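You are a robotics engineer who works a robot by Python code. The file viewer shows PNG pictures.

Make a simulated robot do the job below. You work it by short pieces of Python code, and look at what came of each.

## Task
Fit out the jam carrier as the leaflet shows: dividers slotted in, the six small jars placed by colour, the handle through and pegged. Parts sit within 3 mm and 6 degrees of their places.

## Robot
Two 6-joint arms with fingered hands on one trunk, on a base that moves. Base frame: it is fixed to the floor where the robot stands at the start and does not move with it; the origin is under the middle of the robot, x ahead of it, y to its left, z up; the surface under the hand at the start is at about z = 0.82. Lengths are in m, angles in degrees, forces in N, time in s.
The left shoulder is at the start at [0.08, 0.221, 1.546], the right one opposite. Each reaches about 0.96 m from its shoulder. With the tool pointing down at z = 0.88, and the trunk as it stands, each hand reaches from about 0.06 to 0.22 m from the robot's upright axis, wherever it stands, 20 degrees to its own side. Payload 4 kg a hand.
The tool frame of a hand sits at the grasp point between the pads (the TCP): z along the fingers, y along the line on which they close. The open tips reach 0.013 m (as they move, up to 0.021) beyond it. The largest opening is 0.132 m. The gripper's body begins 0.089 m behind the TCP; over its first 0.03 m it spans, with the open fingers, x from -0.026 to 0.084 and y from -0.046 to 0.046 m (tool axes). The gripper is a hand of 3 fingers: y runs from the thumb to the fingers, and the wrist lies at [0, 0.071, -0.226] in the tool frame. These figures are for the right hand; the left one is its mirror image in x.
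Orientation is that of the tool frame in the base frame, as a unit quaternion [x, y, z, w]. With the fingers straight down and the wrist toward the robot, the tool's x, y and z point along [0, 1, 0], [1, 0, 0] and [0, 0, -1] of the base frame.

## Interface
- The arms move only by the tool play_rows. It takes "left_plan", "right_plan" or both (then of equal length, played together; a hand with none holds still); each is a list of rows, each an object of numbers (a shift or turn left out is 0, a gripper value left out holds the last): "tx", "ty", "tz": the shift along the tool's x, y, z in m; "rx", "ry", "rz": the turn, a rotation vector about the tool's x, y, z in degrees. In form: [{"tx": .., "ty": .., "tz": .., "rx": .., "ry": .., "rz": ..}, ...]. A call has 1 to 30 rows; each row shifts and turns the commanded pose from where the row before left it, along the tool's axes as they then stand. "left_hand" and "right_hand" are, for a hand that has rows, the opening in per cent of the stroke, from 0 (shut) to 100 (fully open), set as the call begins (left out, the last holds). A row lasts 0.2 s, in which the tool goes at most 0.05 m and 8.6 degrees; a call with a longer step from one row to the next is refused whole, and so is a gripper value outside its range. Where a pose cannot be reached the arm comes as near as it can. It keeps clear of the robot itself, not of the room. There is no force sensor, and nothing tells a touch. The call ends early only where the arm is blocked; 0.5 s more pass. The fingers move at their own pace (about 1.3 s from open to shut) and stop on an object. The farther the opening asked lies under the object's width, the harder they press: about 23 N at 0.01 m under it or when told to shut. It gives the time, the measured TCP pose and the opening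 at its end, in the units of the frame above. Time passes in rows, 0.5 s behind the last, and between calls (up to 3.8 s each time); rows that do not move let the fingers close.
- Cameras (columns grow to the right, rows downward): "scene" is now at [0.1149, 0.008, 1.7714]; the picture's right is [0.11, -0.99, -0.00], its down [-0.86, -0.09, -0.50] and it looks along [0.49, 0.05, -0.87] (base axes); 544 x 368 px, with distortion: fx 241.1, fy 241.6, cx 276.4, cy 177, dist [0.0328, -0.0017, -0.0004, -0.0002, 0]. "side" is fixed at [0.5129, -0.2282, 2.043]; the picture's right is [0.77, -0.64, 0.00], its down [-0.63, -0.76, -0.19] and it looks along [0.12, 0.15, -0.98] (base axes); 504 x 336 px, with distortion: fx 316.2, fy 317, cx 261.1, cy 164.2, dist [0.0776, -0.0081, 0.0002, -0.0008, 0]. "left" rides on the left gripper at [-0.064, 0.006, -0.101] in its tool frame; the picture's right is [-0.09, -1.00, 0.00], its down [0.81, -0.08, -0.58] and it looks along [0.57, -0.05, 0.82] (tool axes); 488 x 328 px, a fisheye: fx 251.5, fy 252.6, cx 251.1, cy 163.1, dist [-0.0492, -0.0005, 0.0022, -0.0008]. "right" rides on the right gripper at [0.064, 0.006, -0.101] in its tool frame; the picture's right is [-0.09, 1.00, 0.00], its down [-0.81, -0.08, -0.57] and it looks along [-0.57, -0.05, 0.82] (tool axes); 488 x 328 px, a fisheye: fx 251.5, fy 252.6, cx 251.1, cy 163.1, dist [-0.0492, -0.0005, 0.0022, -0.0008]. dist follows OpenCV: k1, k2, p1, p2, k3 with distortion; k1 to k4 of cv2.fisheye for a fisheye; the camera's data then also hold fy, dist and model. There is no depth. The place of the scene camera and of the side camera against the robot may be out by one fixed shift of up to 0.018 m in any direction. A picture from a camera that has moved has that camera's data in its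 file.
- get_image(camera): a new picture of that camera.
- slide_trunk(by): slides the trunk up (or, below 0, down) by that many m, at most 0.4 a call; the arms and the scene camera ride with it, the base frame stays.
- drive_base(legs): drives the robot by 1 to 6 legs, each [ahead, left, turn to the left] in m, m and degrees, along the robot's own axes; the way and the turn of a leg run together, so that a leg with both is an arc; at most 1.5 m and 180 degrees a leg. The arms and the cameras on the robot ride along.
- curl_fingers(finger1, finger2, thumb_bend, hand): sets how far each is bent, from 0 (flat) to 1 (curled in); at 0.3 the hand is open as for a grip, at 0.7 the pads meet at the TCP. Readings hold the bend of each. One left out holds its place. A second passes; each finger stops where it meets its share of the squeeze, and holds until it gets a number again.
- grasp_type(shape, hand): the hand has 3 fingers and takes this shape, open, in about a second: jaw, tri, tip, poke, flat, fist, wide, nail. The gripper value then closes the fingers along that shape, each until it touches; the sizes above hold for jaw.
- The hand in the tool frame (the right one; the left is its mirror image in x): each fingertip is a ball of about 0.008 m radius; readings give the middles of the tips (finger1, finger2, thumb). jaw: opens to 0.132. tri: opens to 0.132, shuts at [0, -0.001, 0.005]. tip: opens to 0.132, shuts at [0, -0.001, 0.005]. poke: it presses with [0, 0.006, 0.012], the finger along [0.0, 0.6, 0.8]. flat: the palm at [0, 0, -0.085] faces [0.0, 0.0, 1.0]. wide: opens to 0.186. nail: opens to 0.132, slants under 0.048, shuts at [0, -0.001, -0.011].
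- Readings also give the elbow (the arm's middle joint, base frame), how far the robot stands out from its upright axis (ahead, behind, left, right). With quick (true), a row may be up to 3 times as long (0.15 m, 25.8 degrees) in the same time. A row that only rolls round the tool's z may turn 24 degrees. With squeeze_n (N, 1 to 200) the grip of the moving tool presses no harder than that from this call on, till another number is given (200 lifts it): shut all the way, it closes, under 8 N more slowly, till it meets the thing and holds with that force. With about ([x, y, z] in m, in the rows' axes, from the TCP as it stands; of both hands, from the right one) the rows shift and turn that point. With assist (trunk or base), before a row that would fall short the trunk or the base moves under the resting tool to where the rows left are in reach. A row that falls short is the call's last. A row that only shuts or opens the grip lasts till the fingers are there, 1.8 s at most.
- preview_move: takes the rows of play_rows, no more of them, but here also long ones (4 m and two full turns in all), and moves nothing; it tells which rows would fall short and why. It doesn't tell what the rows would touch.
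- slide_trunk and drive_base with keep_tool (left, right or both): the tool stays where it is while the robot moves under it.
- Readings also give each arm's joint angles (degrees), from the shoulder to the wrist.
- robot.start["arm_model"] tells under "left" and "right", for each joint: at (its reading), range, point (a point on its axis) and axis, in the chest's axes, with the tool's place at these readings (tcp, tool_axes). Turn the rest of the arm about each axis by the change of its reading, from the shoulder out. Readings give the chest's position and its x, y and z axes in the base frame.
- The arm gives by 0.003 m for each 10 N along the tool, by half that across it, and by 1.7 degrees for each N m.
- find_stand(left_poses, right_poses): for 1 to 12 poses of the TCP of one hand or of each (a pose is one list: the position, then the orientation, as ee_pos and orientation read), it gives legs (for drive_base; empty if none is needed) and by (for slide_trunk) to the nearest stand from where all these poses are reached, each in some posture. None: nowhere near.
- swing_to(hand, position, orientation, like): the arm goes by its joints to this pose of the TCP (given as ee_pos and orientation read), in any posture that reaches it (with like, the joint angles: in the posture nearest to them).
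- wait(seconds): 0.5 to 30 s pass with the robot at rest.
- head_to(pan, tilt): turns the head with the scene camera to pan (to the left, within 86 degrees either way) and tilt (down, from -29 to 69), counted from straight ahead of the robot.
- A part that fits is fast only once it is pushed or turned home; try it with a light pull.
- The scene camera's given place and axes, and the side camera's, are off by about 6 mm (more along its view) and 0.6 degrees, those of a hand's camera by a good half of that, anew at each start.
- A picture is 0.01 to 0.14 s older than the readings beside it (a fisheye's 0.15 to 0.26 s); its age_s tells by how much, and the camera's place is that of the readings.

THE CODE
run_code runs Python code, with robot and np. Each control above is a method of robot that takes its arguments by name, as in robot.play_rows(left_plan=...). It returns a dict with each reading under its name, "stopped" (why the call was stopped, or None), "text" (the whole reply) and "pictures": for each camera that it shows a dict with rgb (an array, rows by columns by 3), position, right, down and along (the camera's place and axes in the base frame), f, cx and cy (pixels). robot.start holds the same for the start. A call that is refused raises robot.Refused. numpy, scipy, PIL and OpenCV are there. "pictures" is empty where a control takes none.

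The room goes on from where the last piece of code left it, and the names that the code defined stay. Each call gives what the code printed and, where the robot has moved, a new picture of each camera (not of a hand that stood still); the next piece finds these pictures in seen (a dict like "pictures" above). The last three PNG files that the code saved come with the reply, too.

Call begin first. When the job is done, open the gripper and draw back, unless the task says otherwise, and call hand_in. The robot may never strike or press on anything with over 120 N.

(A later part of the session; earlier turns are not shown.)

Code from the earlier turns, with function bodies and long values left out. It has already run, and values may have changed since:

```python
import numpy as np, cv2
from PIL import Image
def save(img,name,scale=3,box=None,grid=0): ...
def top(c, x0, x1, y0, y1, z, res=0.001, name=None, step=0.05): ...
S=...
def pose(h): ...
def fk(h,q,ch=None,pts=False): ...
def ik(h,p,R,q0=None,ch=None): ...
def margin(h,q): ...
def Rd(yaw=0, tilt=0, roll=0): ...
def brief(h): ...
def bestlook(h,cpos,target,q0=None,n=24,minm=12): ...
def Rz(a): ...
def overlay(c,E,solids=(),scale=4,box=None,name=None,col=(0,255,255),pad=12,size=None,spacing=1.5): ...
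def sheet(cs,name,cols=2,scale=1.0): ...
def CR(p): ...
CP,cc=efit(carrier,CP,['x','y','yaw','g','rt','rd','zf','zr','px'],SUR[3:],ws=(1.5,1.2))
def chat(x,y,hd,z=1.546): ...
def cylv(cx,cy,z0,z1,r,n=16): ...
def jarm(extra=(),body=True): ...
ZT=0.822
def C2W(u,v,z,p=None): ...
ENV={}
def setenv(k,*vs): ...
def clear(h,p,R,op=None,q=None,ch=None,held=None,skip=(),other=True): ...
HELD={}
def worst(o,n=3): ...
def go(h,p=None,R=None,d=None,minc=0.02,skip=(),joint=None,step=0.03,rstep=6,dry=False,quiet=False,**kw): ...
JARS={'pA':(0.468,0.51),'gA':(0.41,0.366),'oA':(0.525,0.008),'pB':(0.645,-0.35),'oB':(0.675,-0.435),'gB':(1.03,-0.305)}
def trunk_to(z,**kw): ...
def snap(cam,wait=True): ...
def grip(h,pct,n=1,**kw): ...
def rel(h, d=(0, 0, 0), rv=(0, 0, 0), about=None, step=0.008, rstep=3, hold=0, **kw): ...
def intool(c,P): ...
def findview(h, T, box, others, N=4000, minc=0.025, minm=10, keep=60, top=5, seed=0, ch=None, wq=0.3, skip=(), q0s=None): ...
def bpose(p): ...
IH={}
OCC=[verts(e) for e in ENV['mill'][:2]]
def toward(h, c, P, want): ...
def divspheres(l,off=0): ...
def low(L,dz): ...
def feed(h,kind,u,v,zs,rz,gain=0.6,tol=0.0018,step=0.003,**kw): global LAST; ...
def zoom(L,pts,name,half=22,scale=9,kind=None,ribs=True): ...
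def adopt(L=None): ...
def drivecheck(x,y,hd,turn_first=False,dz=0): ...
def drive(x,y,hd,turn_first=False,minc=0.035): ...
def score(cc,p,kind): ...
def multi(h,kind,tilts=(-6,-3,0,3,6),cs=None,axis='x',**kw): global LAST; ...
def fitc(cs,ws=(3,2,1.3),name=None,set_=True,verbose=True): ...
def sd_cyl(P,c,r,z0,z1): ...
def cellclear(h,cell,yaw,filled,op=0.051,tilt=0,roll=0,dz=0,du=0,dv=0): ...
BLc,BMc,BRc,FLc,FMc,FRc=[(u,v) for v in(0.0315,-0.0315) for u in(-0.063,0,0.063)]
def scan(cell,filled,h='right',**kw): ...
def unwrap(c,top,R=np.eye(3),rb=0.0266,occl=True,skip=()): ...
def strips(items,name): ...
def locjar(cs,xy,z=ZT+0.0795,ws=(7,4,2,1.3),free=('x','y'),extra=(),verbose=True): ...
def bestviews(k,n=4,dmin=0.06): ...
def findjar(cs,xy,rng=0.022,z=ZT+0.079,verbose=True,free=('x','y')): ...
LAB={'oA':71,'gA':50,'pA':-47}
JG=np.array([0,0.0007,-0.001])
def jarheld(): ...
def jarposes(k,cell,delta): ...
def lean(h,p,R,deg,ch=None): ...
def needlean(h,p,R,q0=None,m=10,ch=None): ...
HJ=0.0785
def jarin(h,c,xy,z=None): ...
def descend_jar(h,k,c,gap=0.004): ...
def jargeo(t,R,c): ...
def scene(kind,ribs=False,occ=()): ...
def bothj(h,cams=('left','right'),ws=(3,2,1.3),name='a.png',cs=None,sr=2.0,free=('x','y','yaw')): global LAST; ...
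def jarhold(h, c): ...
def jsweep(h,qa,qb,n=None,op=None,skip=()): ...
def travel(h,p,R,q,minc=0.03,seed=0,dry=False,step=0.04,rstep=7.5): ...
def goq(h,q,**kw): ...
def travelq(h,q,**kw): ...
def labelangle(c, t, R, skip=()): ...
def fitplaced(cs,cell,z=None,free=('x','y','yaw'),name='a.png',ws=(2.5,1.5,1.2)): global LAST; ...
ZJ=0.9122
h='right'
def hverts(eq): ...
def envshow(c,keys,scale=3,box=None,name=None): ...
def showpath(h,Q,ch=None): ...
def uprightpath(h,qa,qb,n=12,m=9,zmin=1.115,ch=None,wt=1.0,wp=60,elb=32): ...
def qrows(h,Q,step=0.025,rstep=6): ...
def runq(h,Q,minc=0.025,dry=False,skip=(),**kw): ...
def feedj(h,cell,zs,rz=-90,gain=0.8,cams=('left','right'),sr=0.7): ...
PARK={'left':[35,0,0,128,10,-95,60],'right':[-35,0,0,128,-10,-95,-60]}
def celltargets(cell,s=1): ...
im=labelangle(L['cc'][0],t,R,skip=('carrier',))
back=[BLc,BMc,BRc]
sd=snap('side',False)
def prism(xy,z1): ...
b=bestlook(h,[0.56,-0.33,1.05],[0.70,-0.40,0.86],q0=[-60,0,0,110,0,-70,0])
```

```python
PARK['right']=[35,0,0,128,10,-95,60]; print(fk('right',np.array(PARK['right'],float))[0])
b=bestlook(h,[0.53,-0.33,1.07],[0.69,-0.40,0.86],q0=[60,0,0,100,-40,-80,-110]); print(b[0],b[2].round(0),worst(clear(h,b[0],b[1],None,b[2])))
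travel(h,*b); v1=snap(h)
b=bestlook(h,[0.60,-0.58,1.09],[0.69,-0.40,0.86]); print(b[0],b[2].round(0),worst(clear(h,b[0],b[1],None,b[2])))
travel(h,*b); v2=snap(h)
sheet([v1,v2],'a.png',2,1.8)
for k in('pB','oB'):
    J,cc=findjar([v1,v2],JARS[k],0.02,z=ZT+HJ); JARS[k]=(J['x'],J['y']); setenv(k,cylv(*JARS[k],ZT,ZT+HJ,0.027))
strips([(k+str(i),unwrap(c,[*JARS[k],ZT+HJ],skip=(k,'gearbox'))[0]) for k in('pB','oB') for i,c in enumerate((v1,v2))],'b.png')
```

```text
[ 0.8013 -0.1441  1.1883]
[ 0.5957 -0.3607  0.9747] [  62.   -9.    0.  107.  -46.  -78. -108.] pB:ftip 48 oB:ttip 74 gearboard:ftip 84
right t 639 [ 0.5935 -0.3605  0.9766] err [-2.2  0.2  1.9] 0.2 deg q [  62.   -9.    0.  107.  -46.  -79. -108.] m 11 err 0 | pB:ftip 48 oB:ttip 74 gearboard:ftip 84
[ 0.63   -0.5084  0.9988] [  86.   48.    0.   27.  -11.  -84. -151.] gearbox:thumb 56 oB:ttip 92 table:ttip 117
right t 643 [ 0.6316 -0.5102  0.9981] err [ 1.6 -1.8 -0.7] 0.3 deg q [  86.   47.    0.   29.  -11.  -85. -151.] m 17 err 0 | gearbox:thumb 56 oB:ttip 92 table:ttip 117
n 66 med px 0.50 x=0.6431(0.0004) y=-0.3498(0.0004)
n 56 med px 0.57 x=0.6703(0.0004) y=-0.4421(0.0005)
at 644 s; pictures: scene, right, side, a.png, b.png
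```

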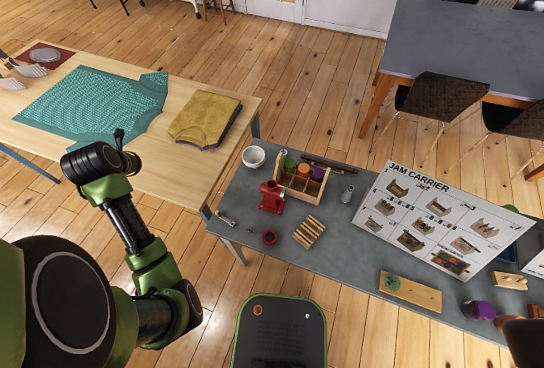

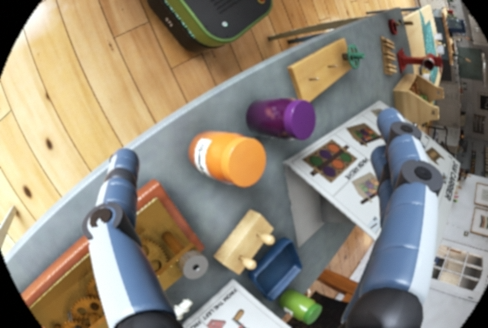

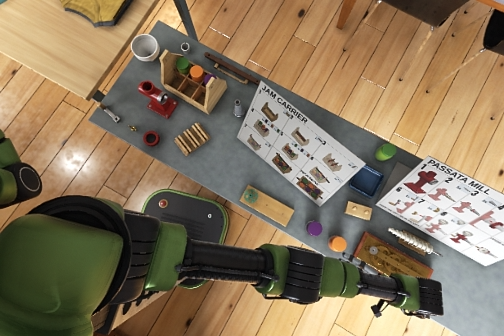

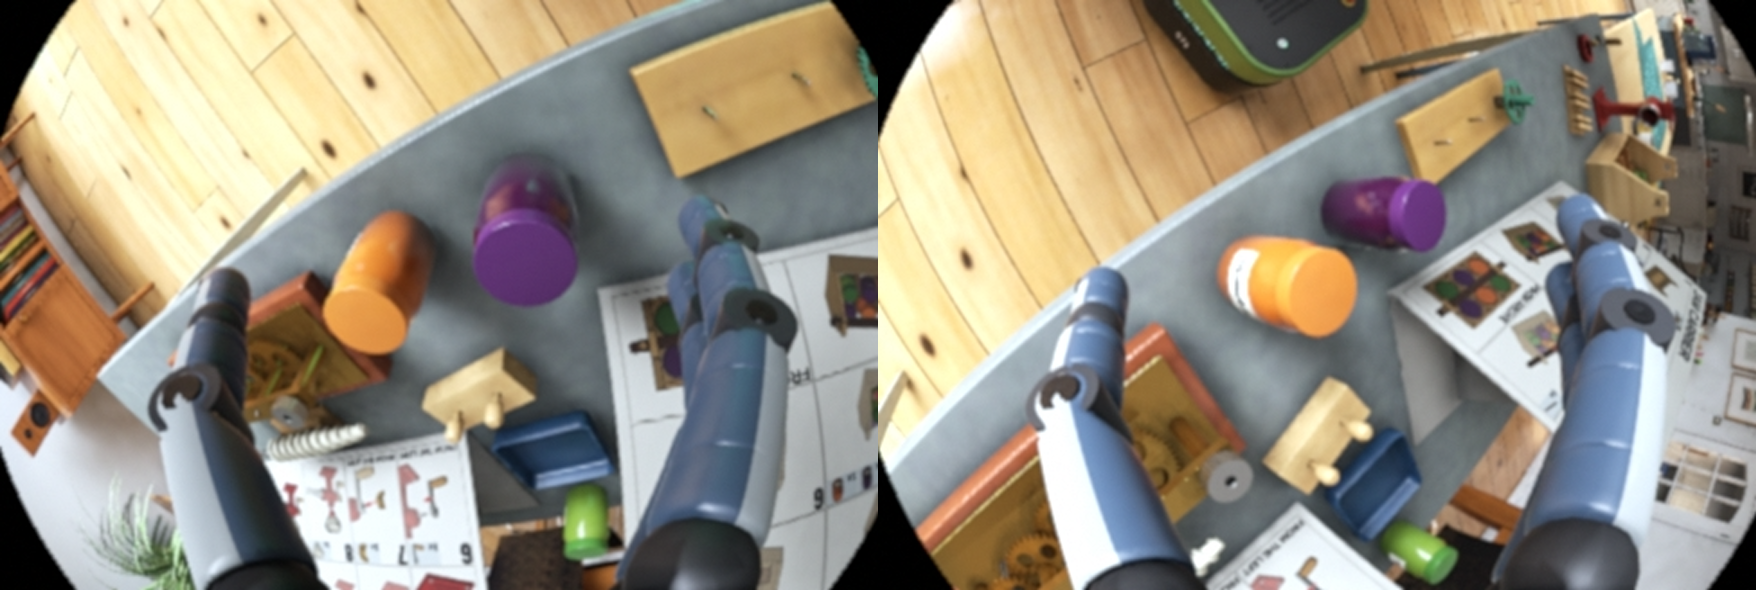

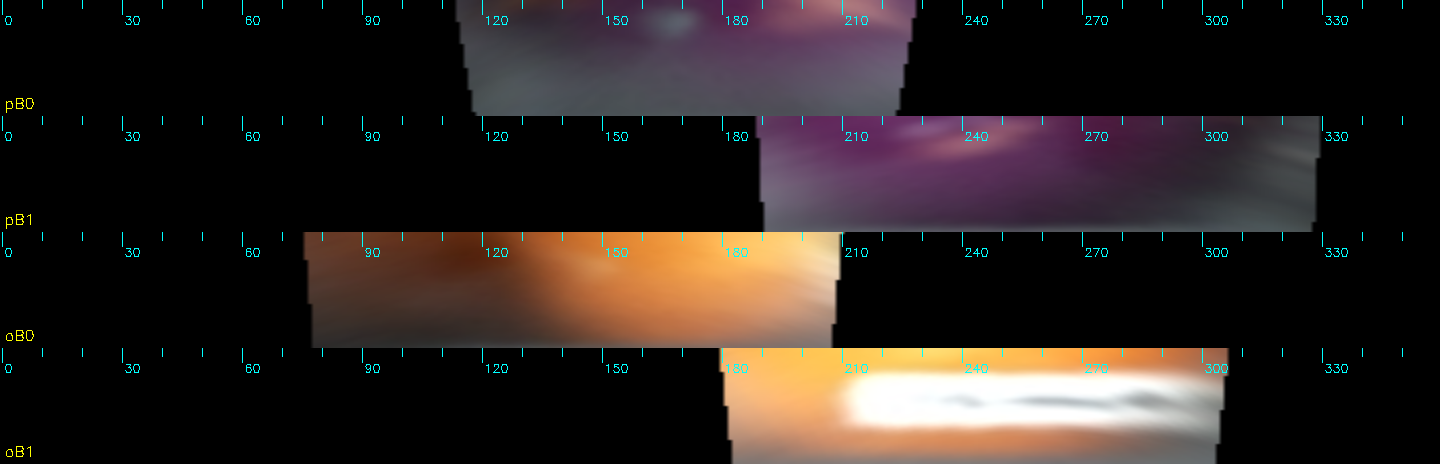

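```python
LAB['oB']=-94; LAB['pB']=45
def jarposes(k,cell,delta,roll=0):
    Rg=Rd(LAB[k]+delta,1,roll); pg=np.array([*JARS[k],ZT+HJ])-Rg@JG
    Rp=Rd(CP['yaw']+180+delta,1,roll); pp=C2W(*cell,ZJ)-Rp@JG; return pg,Rg,pp,Rp
def bestik(h,p,R,ch):
    best=(-1,None)
    for q0 in([0,30,0,50,-25,-60,-130],[0,30,0,50,25,-60,130],[0,35,0,30,0,-100,0],[0,35,0,40,-40,-80,-70],[0,35,0,40,40,-80,70]):
        q,e=ik(h,p,R,q0,ch)
        if e<1 and q[5]<0 and margin(h,q)>best[0]: best=(margin(h,q),q)
    return best
def reach(h,p,R,st,zs=(1.46,1.5,1.54,1.585),up=0):
    out=[]
    for z in zs:
        ch=chat(*st,z); m,q=bestik(h,p,R,ch)
        if q is not None and up:
            q2,e=ik(h,p+[0,0,up],R,q,ch); m=min(m,margin(h,q2)) if e<1 else -1
        if m>0: out.append((m,z,q))
    return max(out,key=lambda a:a[0]) if out else (-1,0,np.zeros(7))
st=(0.119,0.032,35)
for d in (-130,-120,-100,-80,-70,-60,-50,-40,-30,30,40,50,60,80,100,110,120,130):
    pg,Rg,pp,Rp=jarposes('pB',FMc,d); a=reach(h,pg,Rg,st,up=0.02); b=reach(h,pp,Rp,st,up=0.12)
    print(d,'pick %.0f'%a[0],a[1],a[2].round(0),'place %.0f'%b[0],b[1],b[2].round(0))
pg,Rg,pp,Rp=jarposes('oB',FLc,21,-6); print('oB',reach(h,pg,Rg,st),reach(h,pp,Rp,st,up=0.15))
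```

```text
-130 pick 4 1.585 [  77.   15.    0.   63.   26. -107.   44.] place -1 0 [0. 0. 0. 0. 0. 0. 0.]
-120 pick 1 1.585 [  76.   16.    0.   61.   22. -110.   35.] place -1 0 [0. 0. 0. 0. 0. 0. 0.]
-100 pick -1 0 [0. 0. 0. 0. 0. 0. 0.] place -1 0 [0. 0. 0. 0. 0. 0. 0.]
-80 pick -1 0 [0. 0. 0. 0. 0. 0. 0.] place 0 1.54 [-26.  48.   0.  17. -32. -89. -50.]
-70 pick -1 0 [0. 0. 0. 0. 0. 0. 0.] place 5 1.54 [-27.  41.   0.  30. -35. -89. -61.]
-60 pick -1 0 [0. 0. 0. 0. 0. 0. 0.] place 10 1.54 [-27.  37.   0.  38. -38. -87. -70.]
-50 pick -1 0 [0. 0. 0. 0. 0. 0. 0.] place 15 1.54 [-27.  33.   0.  44. -39. -83. -79.]
-40 pick 2 1.585 [  66.   16.    0.   61.  -23. -110.  -37.] place 26 1.585 [-27.  36.   0.  31. -42. -69. -80.]
-30 pick 5 1.585 [  65.   15.    0.   63.  -28. -106.  -46.] place 31 1.585 [-27.  32.   0.  38. -42. -65. -90.]
30 pick 36 1.585 [ 62.   4.   0.  78. -40. -76. -94.] place 1 1.585 [ -22.   21.    0.   56.   -8.  -39. -167.]
40 pick 43 1.585 [  63.    2.    0.   80.  -39.  -70. -103.] place -1 0 [0. 0. 0. 0. 0. 0. 0.]
50 pick 44 1.585 [  63.    1.    0.   81.  -36.  -63. -112.] place 8 1.585 [-19.  22.   0.  55.  14. -40. 158.]
60 pick 42 1.54 [  65.   -2.    0.   92.  -30.  -64. -127.] place 21 1.585 [-18.  23.   0.  54.  24. -43. 142.]
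80 pick 22 1.585 [  68.   -3.    0.   85.  -19.  -47. -149.] place 43 1.585 [-16.  26.   0.  49.  36. -52. 115.]
100 pick -1 0 [0. 0. 0. 0. 0. 0. 0.] place 33 1.585 [-14.  31.   0.  40.  42. -63.  94.]
110 pick 10 1.585 [ 73.  -3.   0.  86.  12. -45. 161.] place 28 1.585 [-14.  34.   0.  34.  42. -67.  84.]
120 pick 25 1.585 [ 75.  -3.   0.  85.  21. -48. 146.] place 23 1.585 [-14.  39.   0.  25.  42. -70.  73.]
130 pick 31 1.5 [ 76.  -3.   0. 100.  24. -66. 140.] place 12 1.54 [-14.  35.   0.  41.  39. -85.  74.]
oB (4.065198688070595, 1.54, array([  79.1777,   34.8559,    0.    ,   39.3271,   14.2857, -110.9348,   31.808 ])) (16.920018696449148, 1.585, array([ -25.5949,   30.0374,    0.    ,   41.4213,  -15.6514,  -34.1014, -146.5554]))
at 644 s; pictures: none, as the robot has not moved
```

```python
trunk_to(1.585)
b=bestlook(h,[0.63,-0.17,1.08],[0.65,-0.36,0.86],q0=[50,0,0,100,20,-70,130]); print(b[0],b[2].round(0),worst(clear(h,b[0],b[1],None,b[2])))
travel(h,*b); v3=snap(h)
k='pB'; J,cc=findjar([v3],JARS[k],0.008,z=ZT+HJ)
im=labelangle(cc[0],np.array([J['x'],J['y'],ZT+HJ]),np.eye(3),skip=(k,)); strips([('pB',np.roll(im,-180,1))],'b.png'); save(v3,'a.png',3)
```

```text
chest [0.1203, 0.0282, 1.5831]
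[ 0.6433 -0.2493  0.9912] [ 45. -29.   0. 107.   2. -36.  69.] gearboard:ttip 69 leaflet:ttip 77 table:ttip 112
NOTE: ["right hand out of reach, approached as far as the arm can: row 27 (row 27: the arm would meet the robot's body; short by 0.017 m and 6.0 degrees)"]
t 653.5 right p [ 0.6759 -0.2611  1.0122] z [ 0.653 -0.674 -0.345] yaw -110.9 open 0.1314 q [48.4, -25.4, 0.0, 107.3, 2.9, -40.5, 53.4]
Traceback (most recent call last):
  File "code144", line 3, in <module>
    travel(h,*b); v3=snap(h)
    ~~~~~~^^^^^^
Short: None
at 653 s; pictures: scene, right, left, side
```

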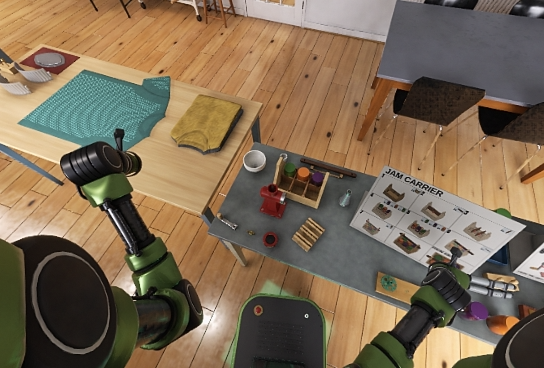

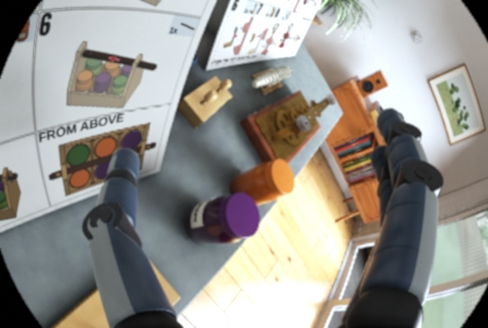

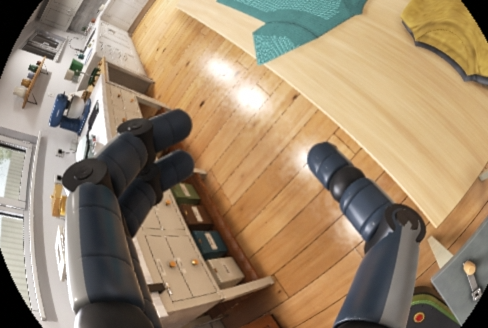

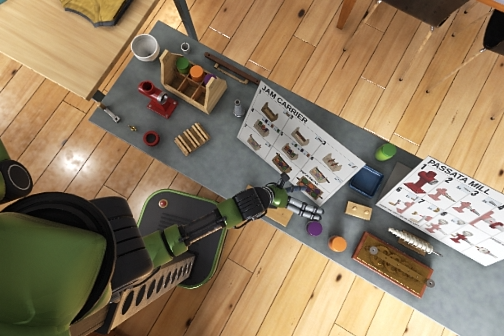

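```python
v3=snap(h)
k='pB'; J,cc=findjar([v3],JARS[k],0.008,z=ZT+HJ)
im=labelangle(cc[0],np.array([J['x'],J['y'],ZT+HJ]),np.eye(3),skip=(k,)); strips([('pB',np.roll(im,-180,1))],'b.png'); save(v3,'a.png',3)
```

```text
n 29 med px 0.41 x=0.6424(0.0004) y=-0.3505(0.0004)
label edges: rise 133 (14) fall 89 (-75) -> middle by rise -172, by fall 34
at 654 s; pictures: scene, side, b.png, a.png
```

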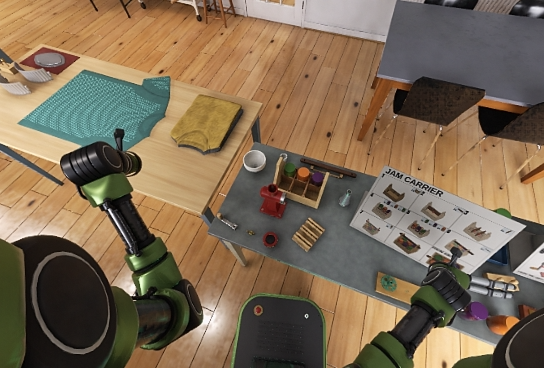

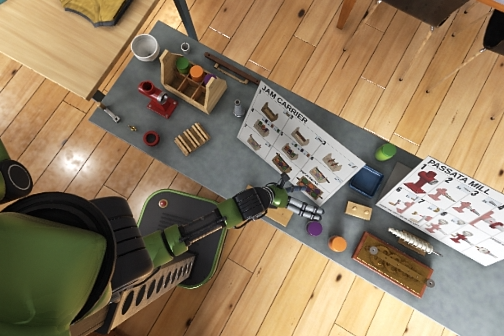

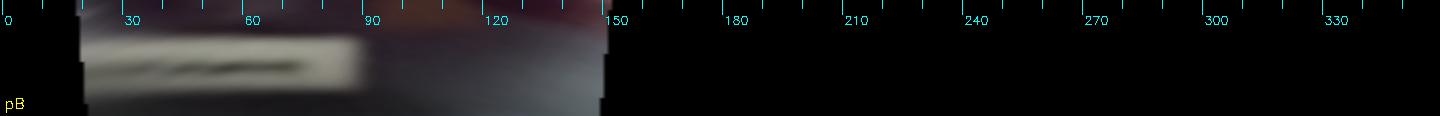

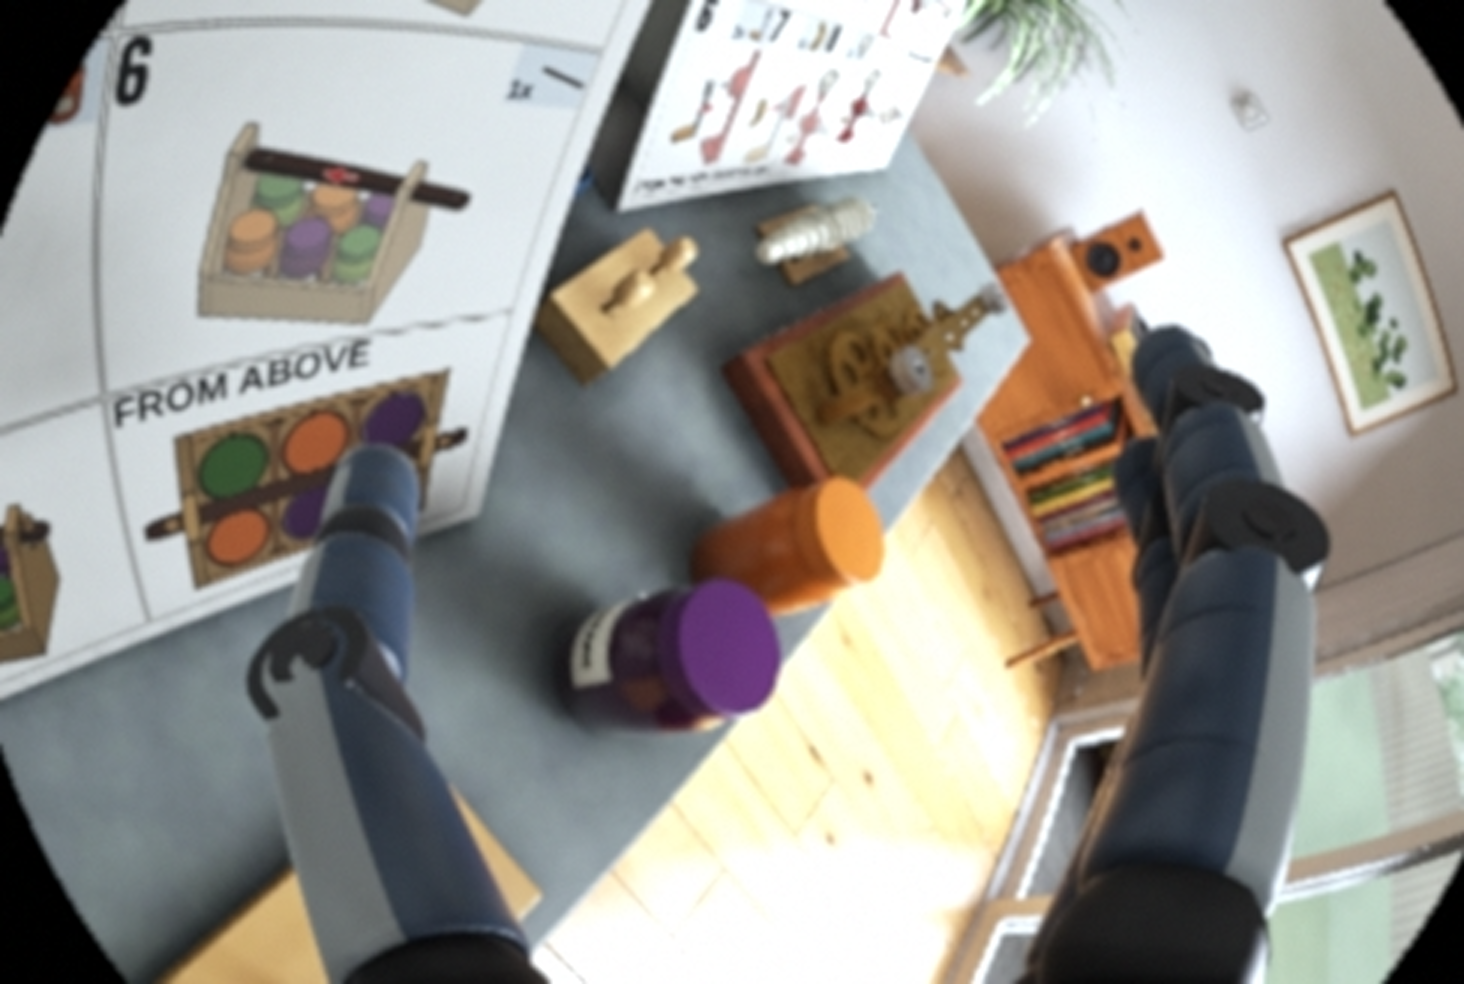

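```python
LAB['pB']=34; JARS[k]=(0.6428,-0.3502); DEL=124
pg,Rg,pp,Rp=jarposes(k,FMc,DEL); print(worst(cellclear(h,FMc,180+DEL,back,op=0.054)))
grip(h,62)
way=[]; q=np.array([75,-3,0,85,15,-48,155.])
for dz in (0.16,0.10,0.045,0):
    Rl,q,deg=needlean(h,pg+[0,0,dz],Rg,q,m=8); print(dz,deg,q.round(0),worst(clear(h,pg+[0,0,dz],Rl,0.082,q))); way.append((pg+[0,0,dz],Rl,q))
travel(h,*way[1],dry=True)
travel(h,*way[1])
go(h,way[2][0],way[2][1],step=0.015)
c1=snap(h); J,cc=findjar([c1],JARS[k],0.008,z=ZT+HJ); JARS[k]=(J['x'],J['y'])
a=overlay(cc[0],*jarm()(J,cc[0]),scale=3,box=(0,0,488,328),name='a.png',spacing=3)
```

```text
jar2:finger 7 jar1:ftip 8 in0:ftip 12
0.16 0 [ 74.  -3.   0. 113.  11. -72. 164.] gearbox:ttip 132 leaflet:ttip 140 pB:ttip 146
0.1 0 [ 74.  -5.   0. 104.  12. -62. 161.] pB:ttip 86 oB:ttip 86 pegblock:ttip 102
0.045 0 [ 74.  -5.   0.  95.  13. -53. 159.] pB:ttip 31 oB:ttip 41 pegblock:ttip 64
0 0 [ 74.  -3.   0.  86.  14. -46. 157.] pB:ttip 15 gearboard:ftip 28 oB:thumb 37
route []
right t 660 [ 0.644  -0.3533  0.9979] err [ 0.6 -2.8 -1.6] 0.4 deg q [ 74.  -5.   0. 104.  12. -62. 161.] m 11 err 0 | pB:ttip 58 oB:ttip 68 leaflet:ttip 81
right t 661 [ 0.6416 -0.3493  0.9446] err [-1.8  1.2  0.1] 0.6 deg q [ 74.  -5.   0.  95.  13. -53. 159.] m 11 err 0 | pB:ttip 31 oB:ttip 41 pegblock:ttip 63
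n 54 med px 0.38 x=0.6424(0.0002) y=-0.3495(0.0002)
at 662 s; pictures: scene, right, side, a.png
```

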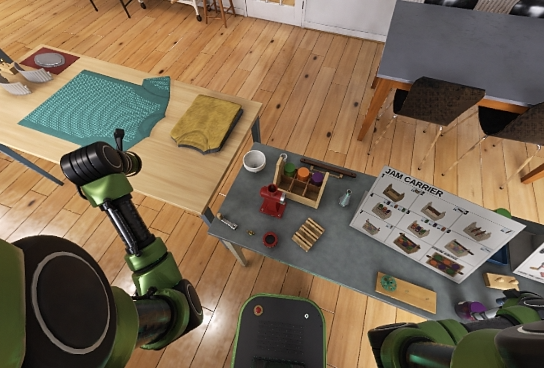

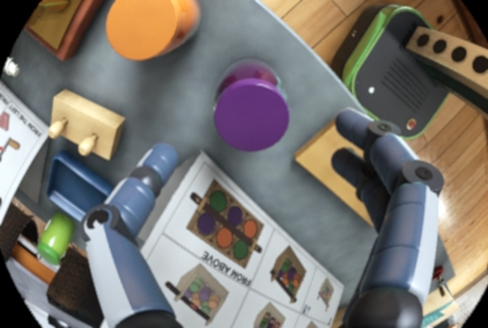

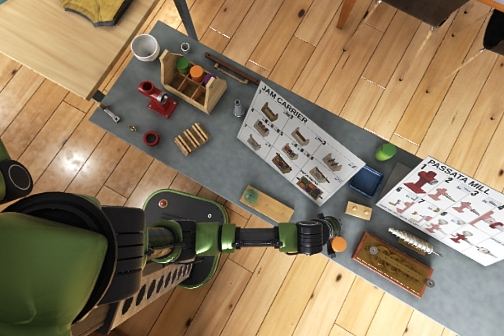

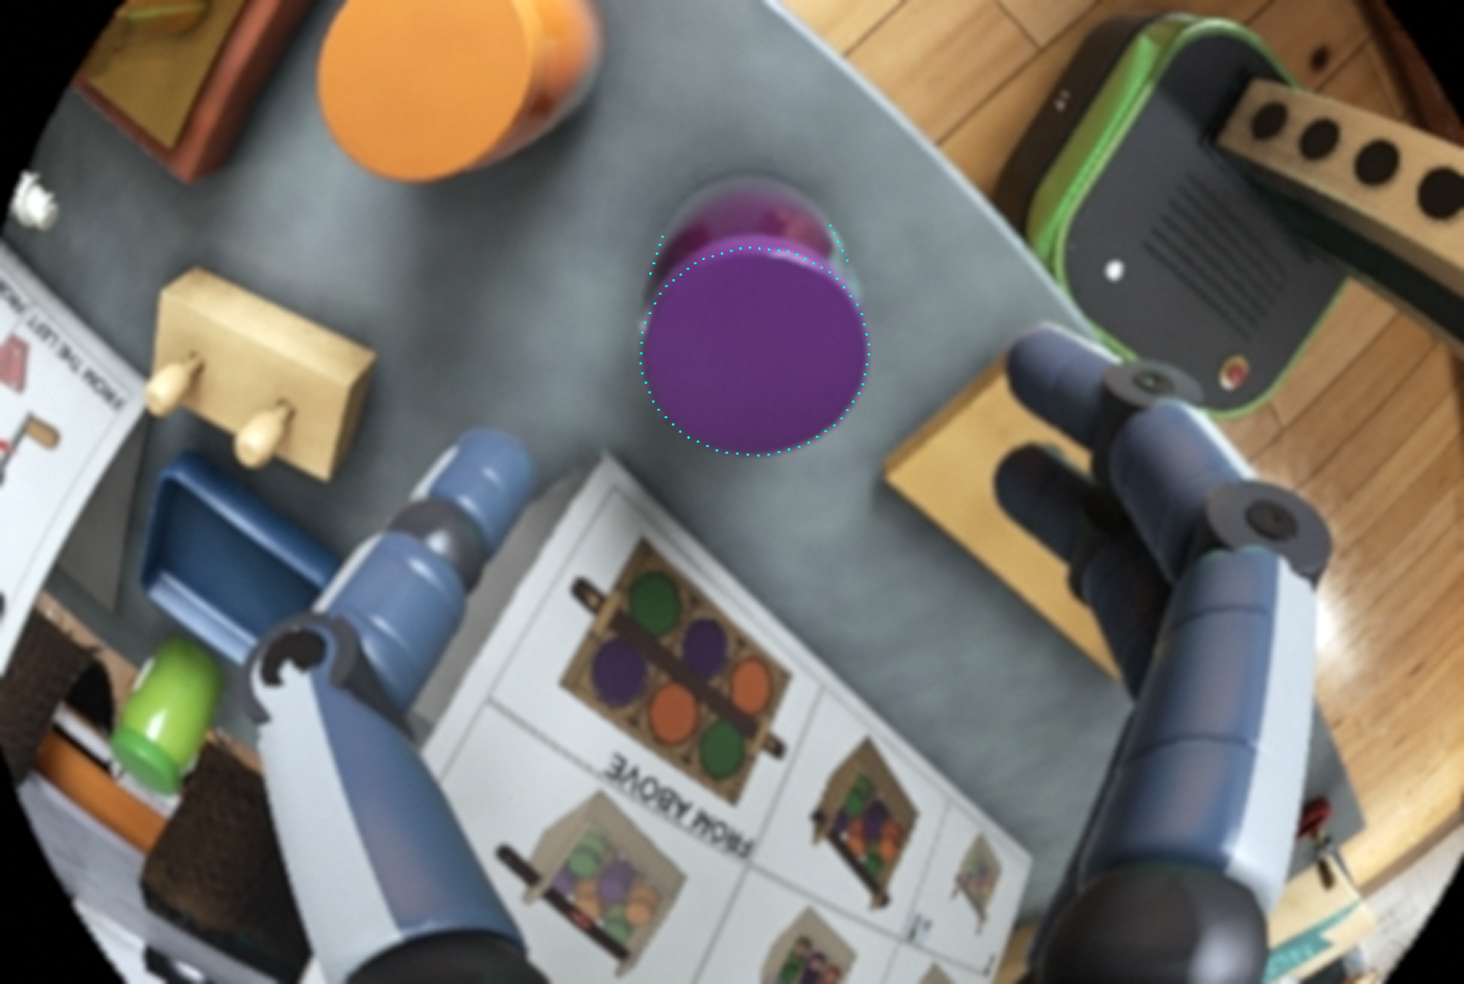

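```python
PEGV=[v1,v2,v3,c1]
def takejar(h,k,lift=0.02):
    grip(h,0,3)
    c=snap(h); J,cf,P,dd=jarin(h,c,JARS[k]); print(P,dd,S[h+'_opening'])
    IH[h]=(intool(c,P),c['tool'][1].T@Rz(LAB[k])); print(IH[h][0])
    ENV.pop(k); HELD[h]=jarheld()
    rel(h,[0,0,lift],step=0.005)
    c=snap(h); ih,a1=jarhold(h,c); Image.fromarray(a1).save('a.png'); return c
c4,J,cf=descend_jar(h,k,c1); PEGV.append(c4)
c=takejar(h,k)
go(h,d=[-0.03,0.01,0.08],minc=0.005,skip=('table',),step=0.02)
pt=pp+[0,0,0.19]; Rl,qe,deg=needlean(h,pt,Rp,[-14,40,0,50,40,-90,80],m=8); print(deg,qe)
qa=np.array(S[h+'_joint angles'],float)
qm,e=ik(h,np.array([0.53,-0.05,1.08]),Rd(-140,1),[30,0,0,110,20,-80,130]); print(qm,e)
Q=[qa,(qa+qm)/2,qm]+uprightpath(h,qm,qe,n=5,zmin=1.10)[1:]; showpath(h,Q)
```

```text
to go [ 0.0017  0.0011 -0.0445]
to go [-0.0023 -0.001  -0.0052]
to go [ 0.0007  0.0015 -0.0002] jar [ 0.6422 -0.3485  0.9005]
[ 0.6406 -0.3473  0.9005] [-0.0007  0.0024  0.0004] 0.041
[-0.002   0.0022 -0.0013]
held: change mm [ 0.3 -0.4 -0.4] deg [0.4 1.7 0. ] open 0.041
right t 672 [ 0.6108 -0.3371  1.0015] err [-0.3  2.7  1.6] 0.3 deg q [ 76.  -9.   0. 109.  13. -63. 159.] m 13 err 0 | gearboard:held 38 oB:thumb 41 pegblock:thumb 67
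0 [ -13.9444   30.6289    0.       73.4665   40.2046 -103.1573   96.4567]
[ 30.3227 -31.9571   0.     138.5354  22.0962 -74.4082 144.9215] 3.5776184090827905e-13
[ 76. -10.   0. 110.  13. -63. 159.] [ 0.608 -0.338  1.   ] tilt 1 g in tool [-0.   -0.02  1.  ] gearboard:held 54 oB:held 69 table:held 97
[ 53. -21.   0. 124.  17. -69. 152.] [ 0.603 -0.172  1.033] tilt 1 g in tool [ 0.   -0.03  1.  ] gearboard:held 87 leaflet:held 128 table:held 130
[ 30. -32.   0. 139.  22. -74. 145.] [ 0.53 -0.05  1.08] tilt 1 g in tool [ 0.   -0.02  1.  ] gearboard:held 134 table:held 177 rack:held 194
[ 19. -19.   0. 134.  30. -87. 135.] [0.567 0.026 1.1  ] tilt 1 g in tool [-0.01  0.01  1.  ] carrier:thumb 147 gearboard:held 154 leaflet:held 161
[  8.  -5.   0. 121.  35. -95. 126.] [0.599 0.114 1.1  ] tilt 1 g in tool [-0.01  0.    1.  ] carrier:held 94 cone:held 97 leaflet:held 120
[  -1.    8.    0.  106.   39. -100.  116.] [0.62  0.206 1.1  ] tilt 1 g in tool [-0.01  0.    1.  ] carrier:held 37 leaflet:held 92 cone:held 94
[  -8.   20.    0.   90.   41. -102.  106.] [0.627 0.29  1.1  ] tilt 0 g in tool [-0. -0.  1.] carrier:held 30 mill:held 68 cone:held 100
[ -14.   31.    0.   73.   40. -103.   96.] [0.625 0.36  1.101] tilt 1 g in tool [ 0.   -0.02  1.  ] mill:held 46 carrier:held 64 jin0:held 108
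at 672 s; pictures: scene, right, side, a.png
```

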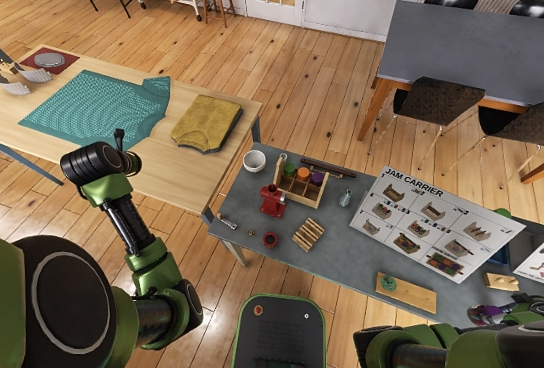

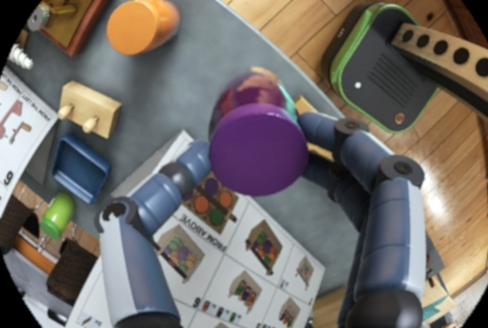

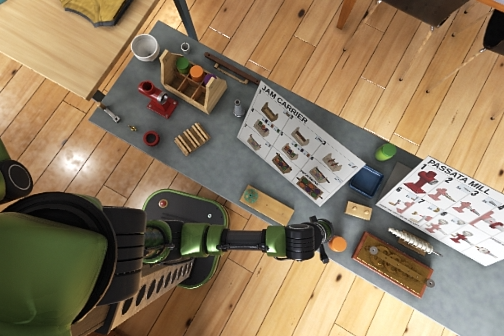

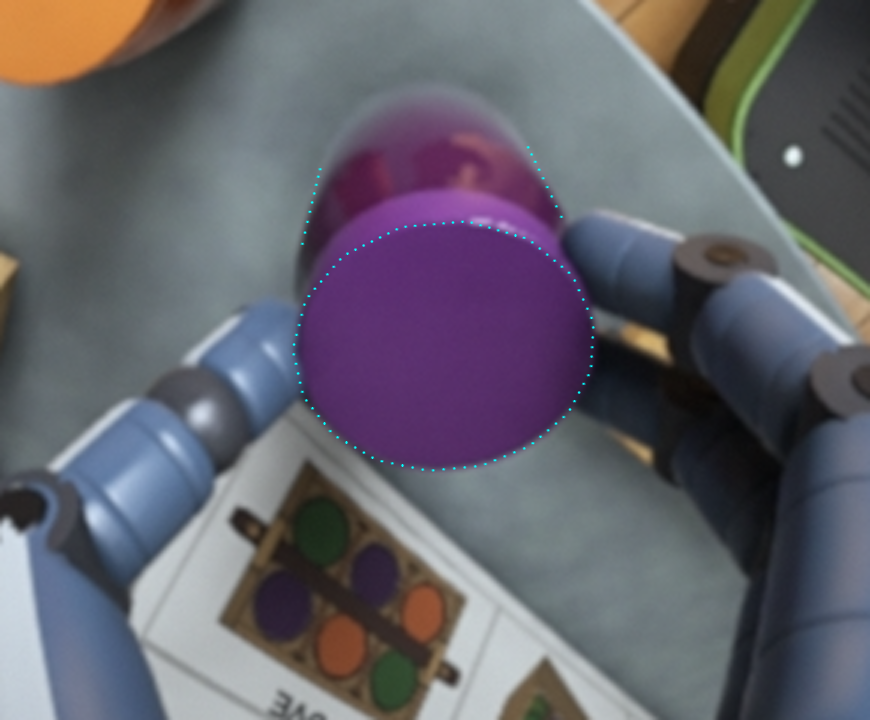

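```python
qm,e=ik(h,np.array([0.64,-0.22,1.09]),Rd(175,1),[60,-10,0,120,15,-80,150]); qm2,e2=ik(h,np.array([0.63,0.02,1.12]),Rd(-130,1),[20,-10,0,120,25,-80,130])
qe,e3=ik(h,pp+[0.004,0,0.205],Rp,qe)
Q=[qa,qm,qm2]+uprightpath(h,qm2,qe,n=4,zmin=1.118)[1:]; showpath(h,Q)
runq(h,Q[1:])
c=snap(h); ih,a1=jarhold(h,c)
OCC.append(cylv(*pose(h)[0][:2],pose(h)[0][2]-0.08,pose(h)[0][2],0.028)); fitc([c],name='b.png'); OCC.pop()
pg,Rg,pp,Rp=jarposes(k,FMc,DEL)
for z in (1.585,1.55,1.52): print(z,[ik(h,pp+[0,0,dz],Rp,qe,chat(*st,z))[0].round(0) for dz in (0,0.08,0.15)])
V=findview('left',celltargets(FMc,-1),[(-0.15,0.14),(-0.30,-0.10),(0.95,1.14)],[(pp+[0,0,0.19],Rp),(pp,Rp),(pp+[0,0,0.068],Rp)],N=9000,minc=0.033,seed=1,top=8)
```

```text
[ 76. -10.   0. 110.  13. -63. 159.] [ 0.608 -0.338  1.   ] tilt 1 g in tool [-0.   -0.02  1.  ] gearboard:held 54 oB:held 69 table:held 97
[ 57. -12.   0. 126.  11. -77. 164.] [ 0.64 -0.22  1.09] tilt 1 g in tool [ 0.   -0.02  1.  ] leaflet:held 130 gearboard:held 144 tray:held 148
[ 20. -10.   0. 130.  21. -87. 150.] [0.63 0.02 1.12] tilt 1 g in tool [ 0.   -0.02  1.  ] leaflet:held 118 cone:held 142 gearboard:held 174
[ 10.   0.   0. 119.  30. -92. 137.] [0.646 0.11  1.118] tilt 0 g in tool [-0. -0.  1.] leaflet:held 90 cone:held 112 carrier:held 114
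[  1.  11.   0. 106.  36. -97. 124.] [0.651 0.201 1.118] tilt 0 g in tool [-0.   -0.01  1.  ] carrier:held 48 leaflet:held 77 cone:held 112
[  -7.   21.    0.   91.   40. -102.  111.] [0.644 0.286 1.118] tilt 0 g in tool [-0. -0.  1.] carrier:held 48 mill:held 78 cone:held 112
[ -14.   31.    0.   75.   41. -105.   98.] [0.629 0.36  1.116] tilt 1 g in tool [ 0.   -0.02  1.  ] mill:held 61 carrier:held 63 jin0:held 123
rows 35 carrier:held 47 gearboard:held 55 mill:held 62
t 681.3 right p [0.6352 0.3591 1.1165] z [ 0.022 -0.014 -1.   ] yaw -37.9 open 0.041 q [-13.5, 30.7, 0.0, 76.7, 40.2, -105.4, 98.0]
held: change mm [ 0.7 -0.4  0.3] deg [ 0.2 -0.2 -0. ] open 0.041
carrier 0.6559 0.3697 18.54 d mm 0.7 0.6 dyaw 0.10
1.585 [array([-14.,  46.,   0.,  12.,  43., -68.,  66.]), array([-14.,  31.,   0.,  54.,  39., -88.,  84.]), array([-14.,  30.,   0.,  67.,  39., -98.,  92.])]
1.55 [array([-14.,  35.,   0.,  40.,  40., -80.,  78.]), array([-14.,  30.,   0.,  61.,  39., -94.,  88.]), array([ -14.,   30.,    0.,   72.,   40., -102.,   96.])]
1.52 [array([-14.,  32.,   0.,  50.,  39., -86.,  82.]), array([-14.,  30.,   0.,  67.,  39., -98.,  91.]), array([ -14.,   31.,    0.,   76.,   41., -106.,   99.])]
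0 s 0.81 xxxxxxxxx cam [ 0.121 -0.209  0.98 ] [-43.   1.   0.  80. -21. -72.  18.] mill:box 37 other: 38
1 s 0.74 xxxxxxxxx cam [ 0.082 -0.245  1.021] [-28.  -8.   0.  91.  10. -63. -10.] mill:finger 45 other: 47
2 s 0.72 xxxxxxxxx cam [ 0.122 -0.213  1.012] [-40.  -8.   0.  81.  -5. -31.  34.] other: 35 mill:palm 45
3 s 0.70 xxxxxxxxx cam [ 0.075 -0.262  1.011] [-29.  -9.   0.  92.   5. -60. -28.] mill:thumb 39 other: 69
4 s 0.69 xxxxxxxxx cam [ 0.085 -0.25   1.042] [-32.  -2.   0.  94.  -2. -91. -12.] mill:thumb 44 other: 46
5 s 0.69 xxxxxxxxx cam [ 0.042 -0.249  1.061] [-15.  -6.   0.  90.  37. -69. -46.] mill:box 35 other: 45
6 s 0.67 xxxxxxxxx cam [ 0.128 -0.226  1.002] [-39.  -8.   0.  79.   0. -28.  20.] other: 48 carrier:ttip 48
7 s 0.67 xxxxxxxxx cam [ 0.135 -0.209  1.012] [-35.  -4.   0.  73.  39. -28.  -5.] carrier:ttip 42 other: 51
at 682 s; pictures: scene, right, side, b.png
```

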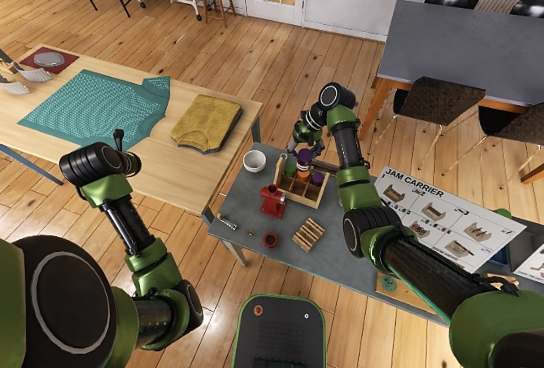

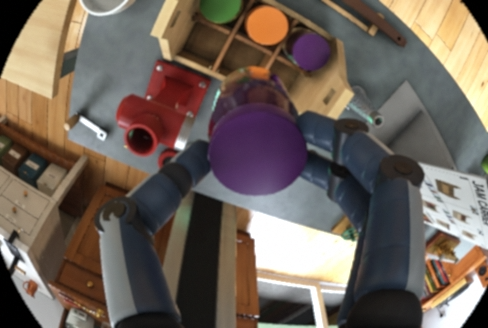

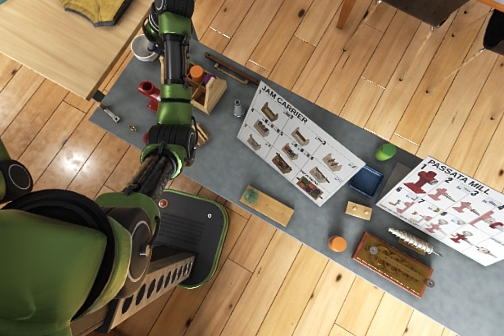

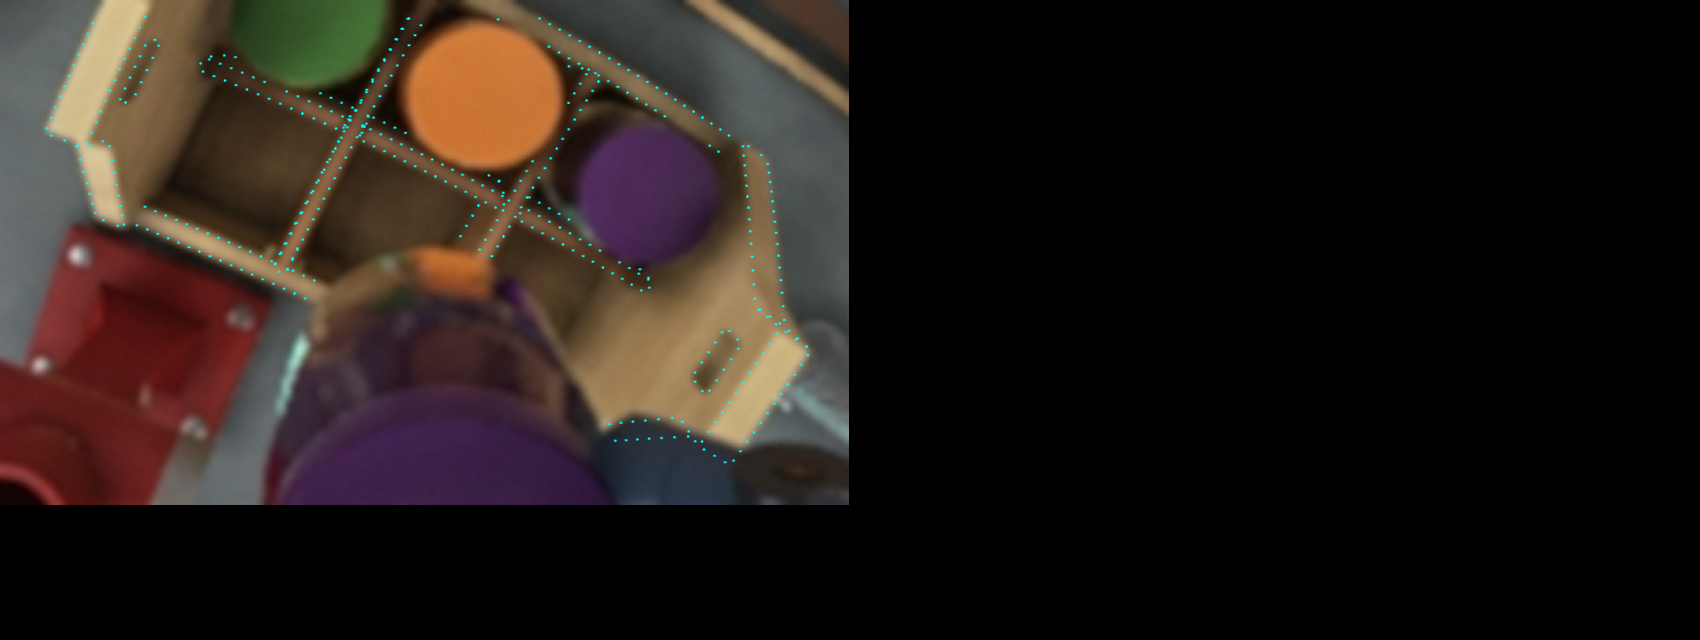

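```python
p0,R0=pose(h); print(worst(clear(h,p0-[0,0,0.04],R0,None,None,None,HELD[h])))
trunk_to(1.545)
V=findview('left',celltargets(FMc,-1),[(-0.05,0.14),(-0.30,-0.14),(0.95,1.08)],[(pp+[0,0,0.17],Rp),(pp,Rp),(pp+[0,0,0.068],Rp)],N=6000,minc=0.036,seed=1,top=4)
travel('left',*V[0])
go(h,pp+CR(CP)@[0,-0.003,0.095],Rp,minc=0.012,step=0.015)
L=bothj(h,sr=1.0)
t,R=bpose(L['p']); im=labelangle(L['cc'][0],t,R,skip=('carrier',)); strips([(k,im)],'b.png')
```

```text
mill:held 54 carrier:held 60 jin0:held 83
chest [0.1204, 0.0325, 1.5469]
0 s 0.70 xxxxxxxxx cam [ 0.103 -0.252  0.986] [-37. -14.   0.  91.  -3. -38.  21.] mill:finger 38 rack:thumb 44
1 s 0.67 xxxxxxxxx cam [ 0.13  -0.218  1.016] [-35.  -8.   0.  84.  28. -28.  -5.] other: 44 mill:box 45
2 s 0.67 xxxxxxxxx cam [ 0.112 -0.186  1.027] [-51.  -5.   0.  77. -56. -17. 154.] carrier:ttip 38 mill:finger 41
3 s 0.66 xxxxxxxxx cam [ 0.125 -0.217  0.975] [-42.  -7.   0.  72. -49. -10.  83.] carrier:ttip 36 rack:thumb 37
left t 690 [0.5314 0.2741 0.9468] err [ 0.7  1.7 -1.4] 0.5 deg q [-38. -14.   0.  91.  -3. -38.  21.] m 36 err 0 | mill:finger 38 rack:thumb 44 ring:thumb 48
right t 692 [0.6229 0.3613 1.0066] err [0.2 2.1 0.4] 0.2 deg q [-14.  29.   0.  66.  39. -96.  91.] m 10 err 0 | jin0:held 14 jin1:held 36 carrier:finger 37
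part in carrier: u -0.7 v -34.6 z 1007.6 mm | rx 0.10 ry -0.94 rz -90.28
  foot mm [ -0.5 -35.9 929.1] | carrier d -0.3 -0.8 -0.02 | in hand change mm [ 0.7 -1.4 -0. ] deg [-0.1 -0.7 -0. ] open 0.0404
label edges: rise 94 (49) fall 56 (-136) -> middle by rise 149, by fall 1
at 692 s; pictures: scene, right, left, side, a.png, b.png
```

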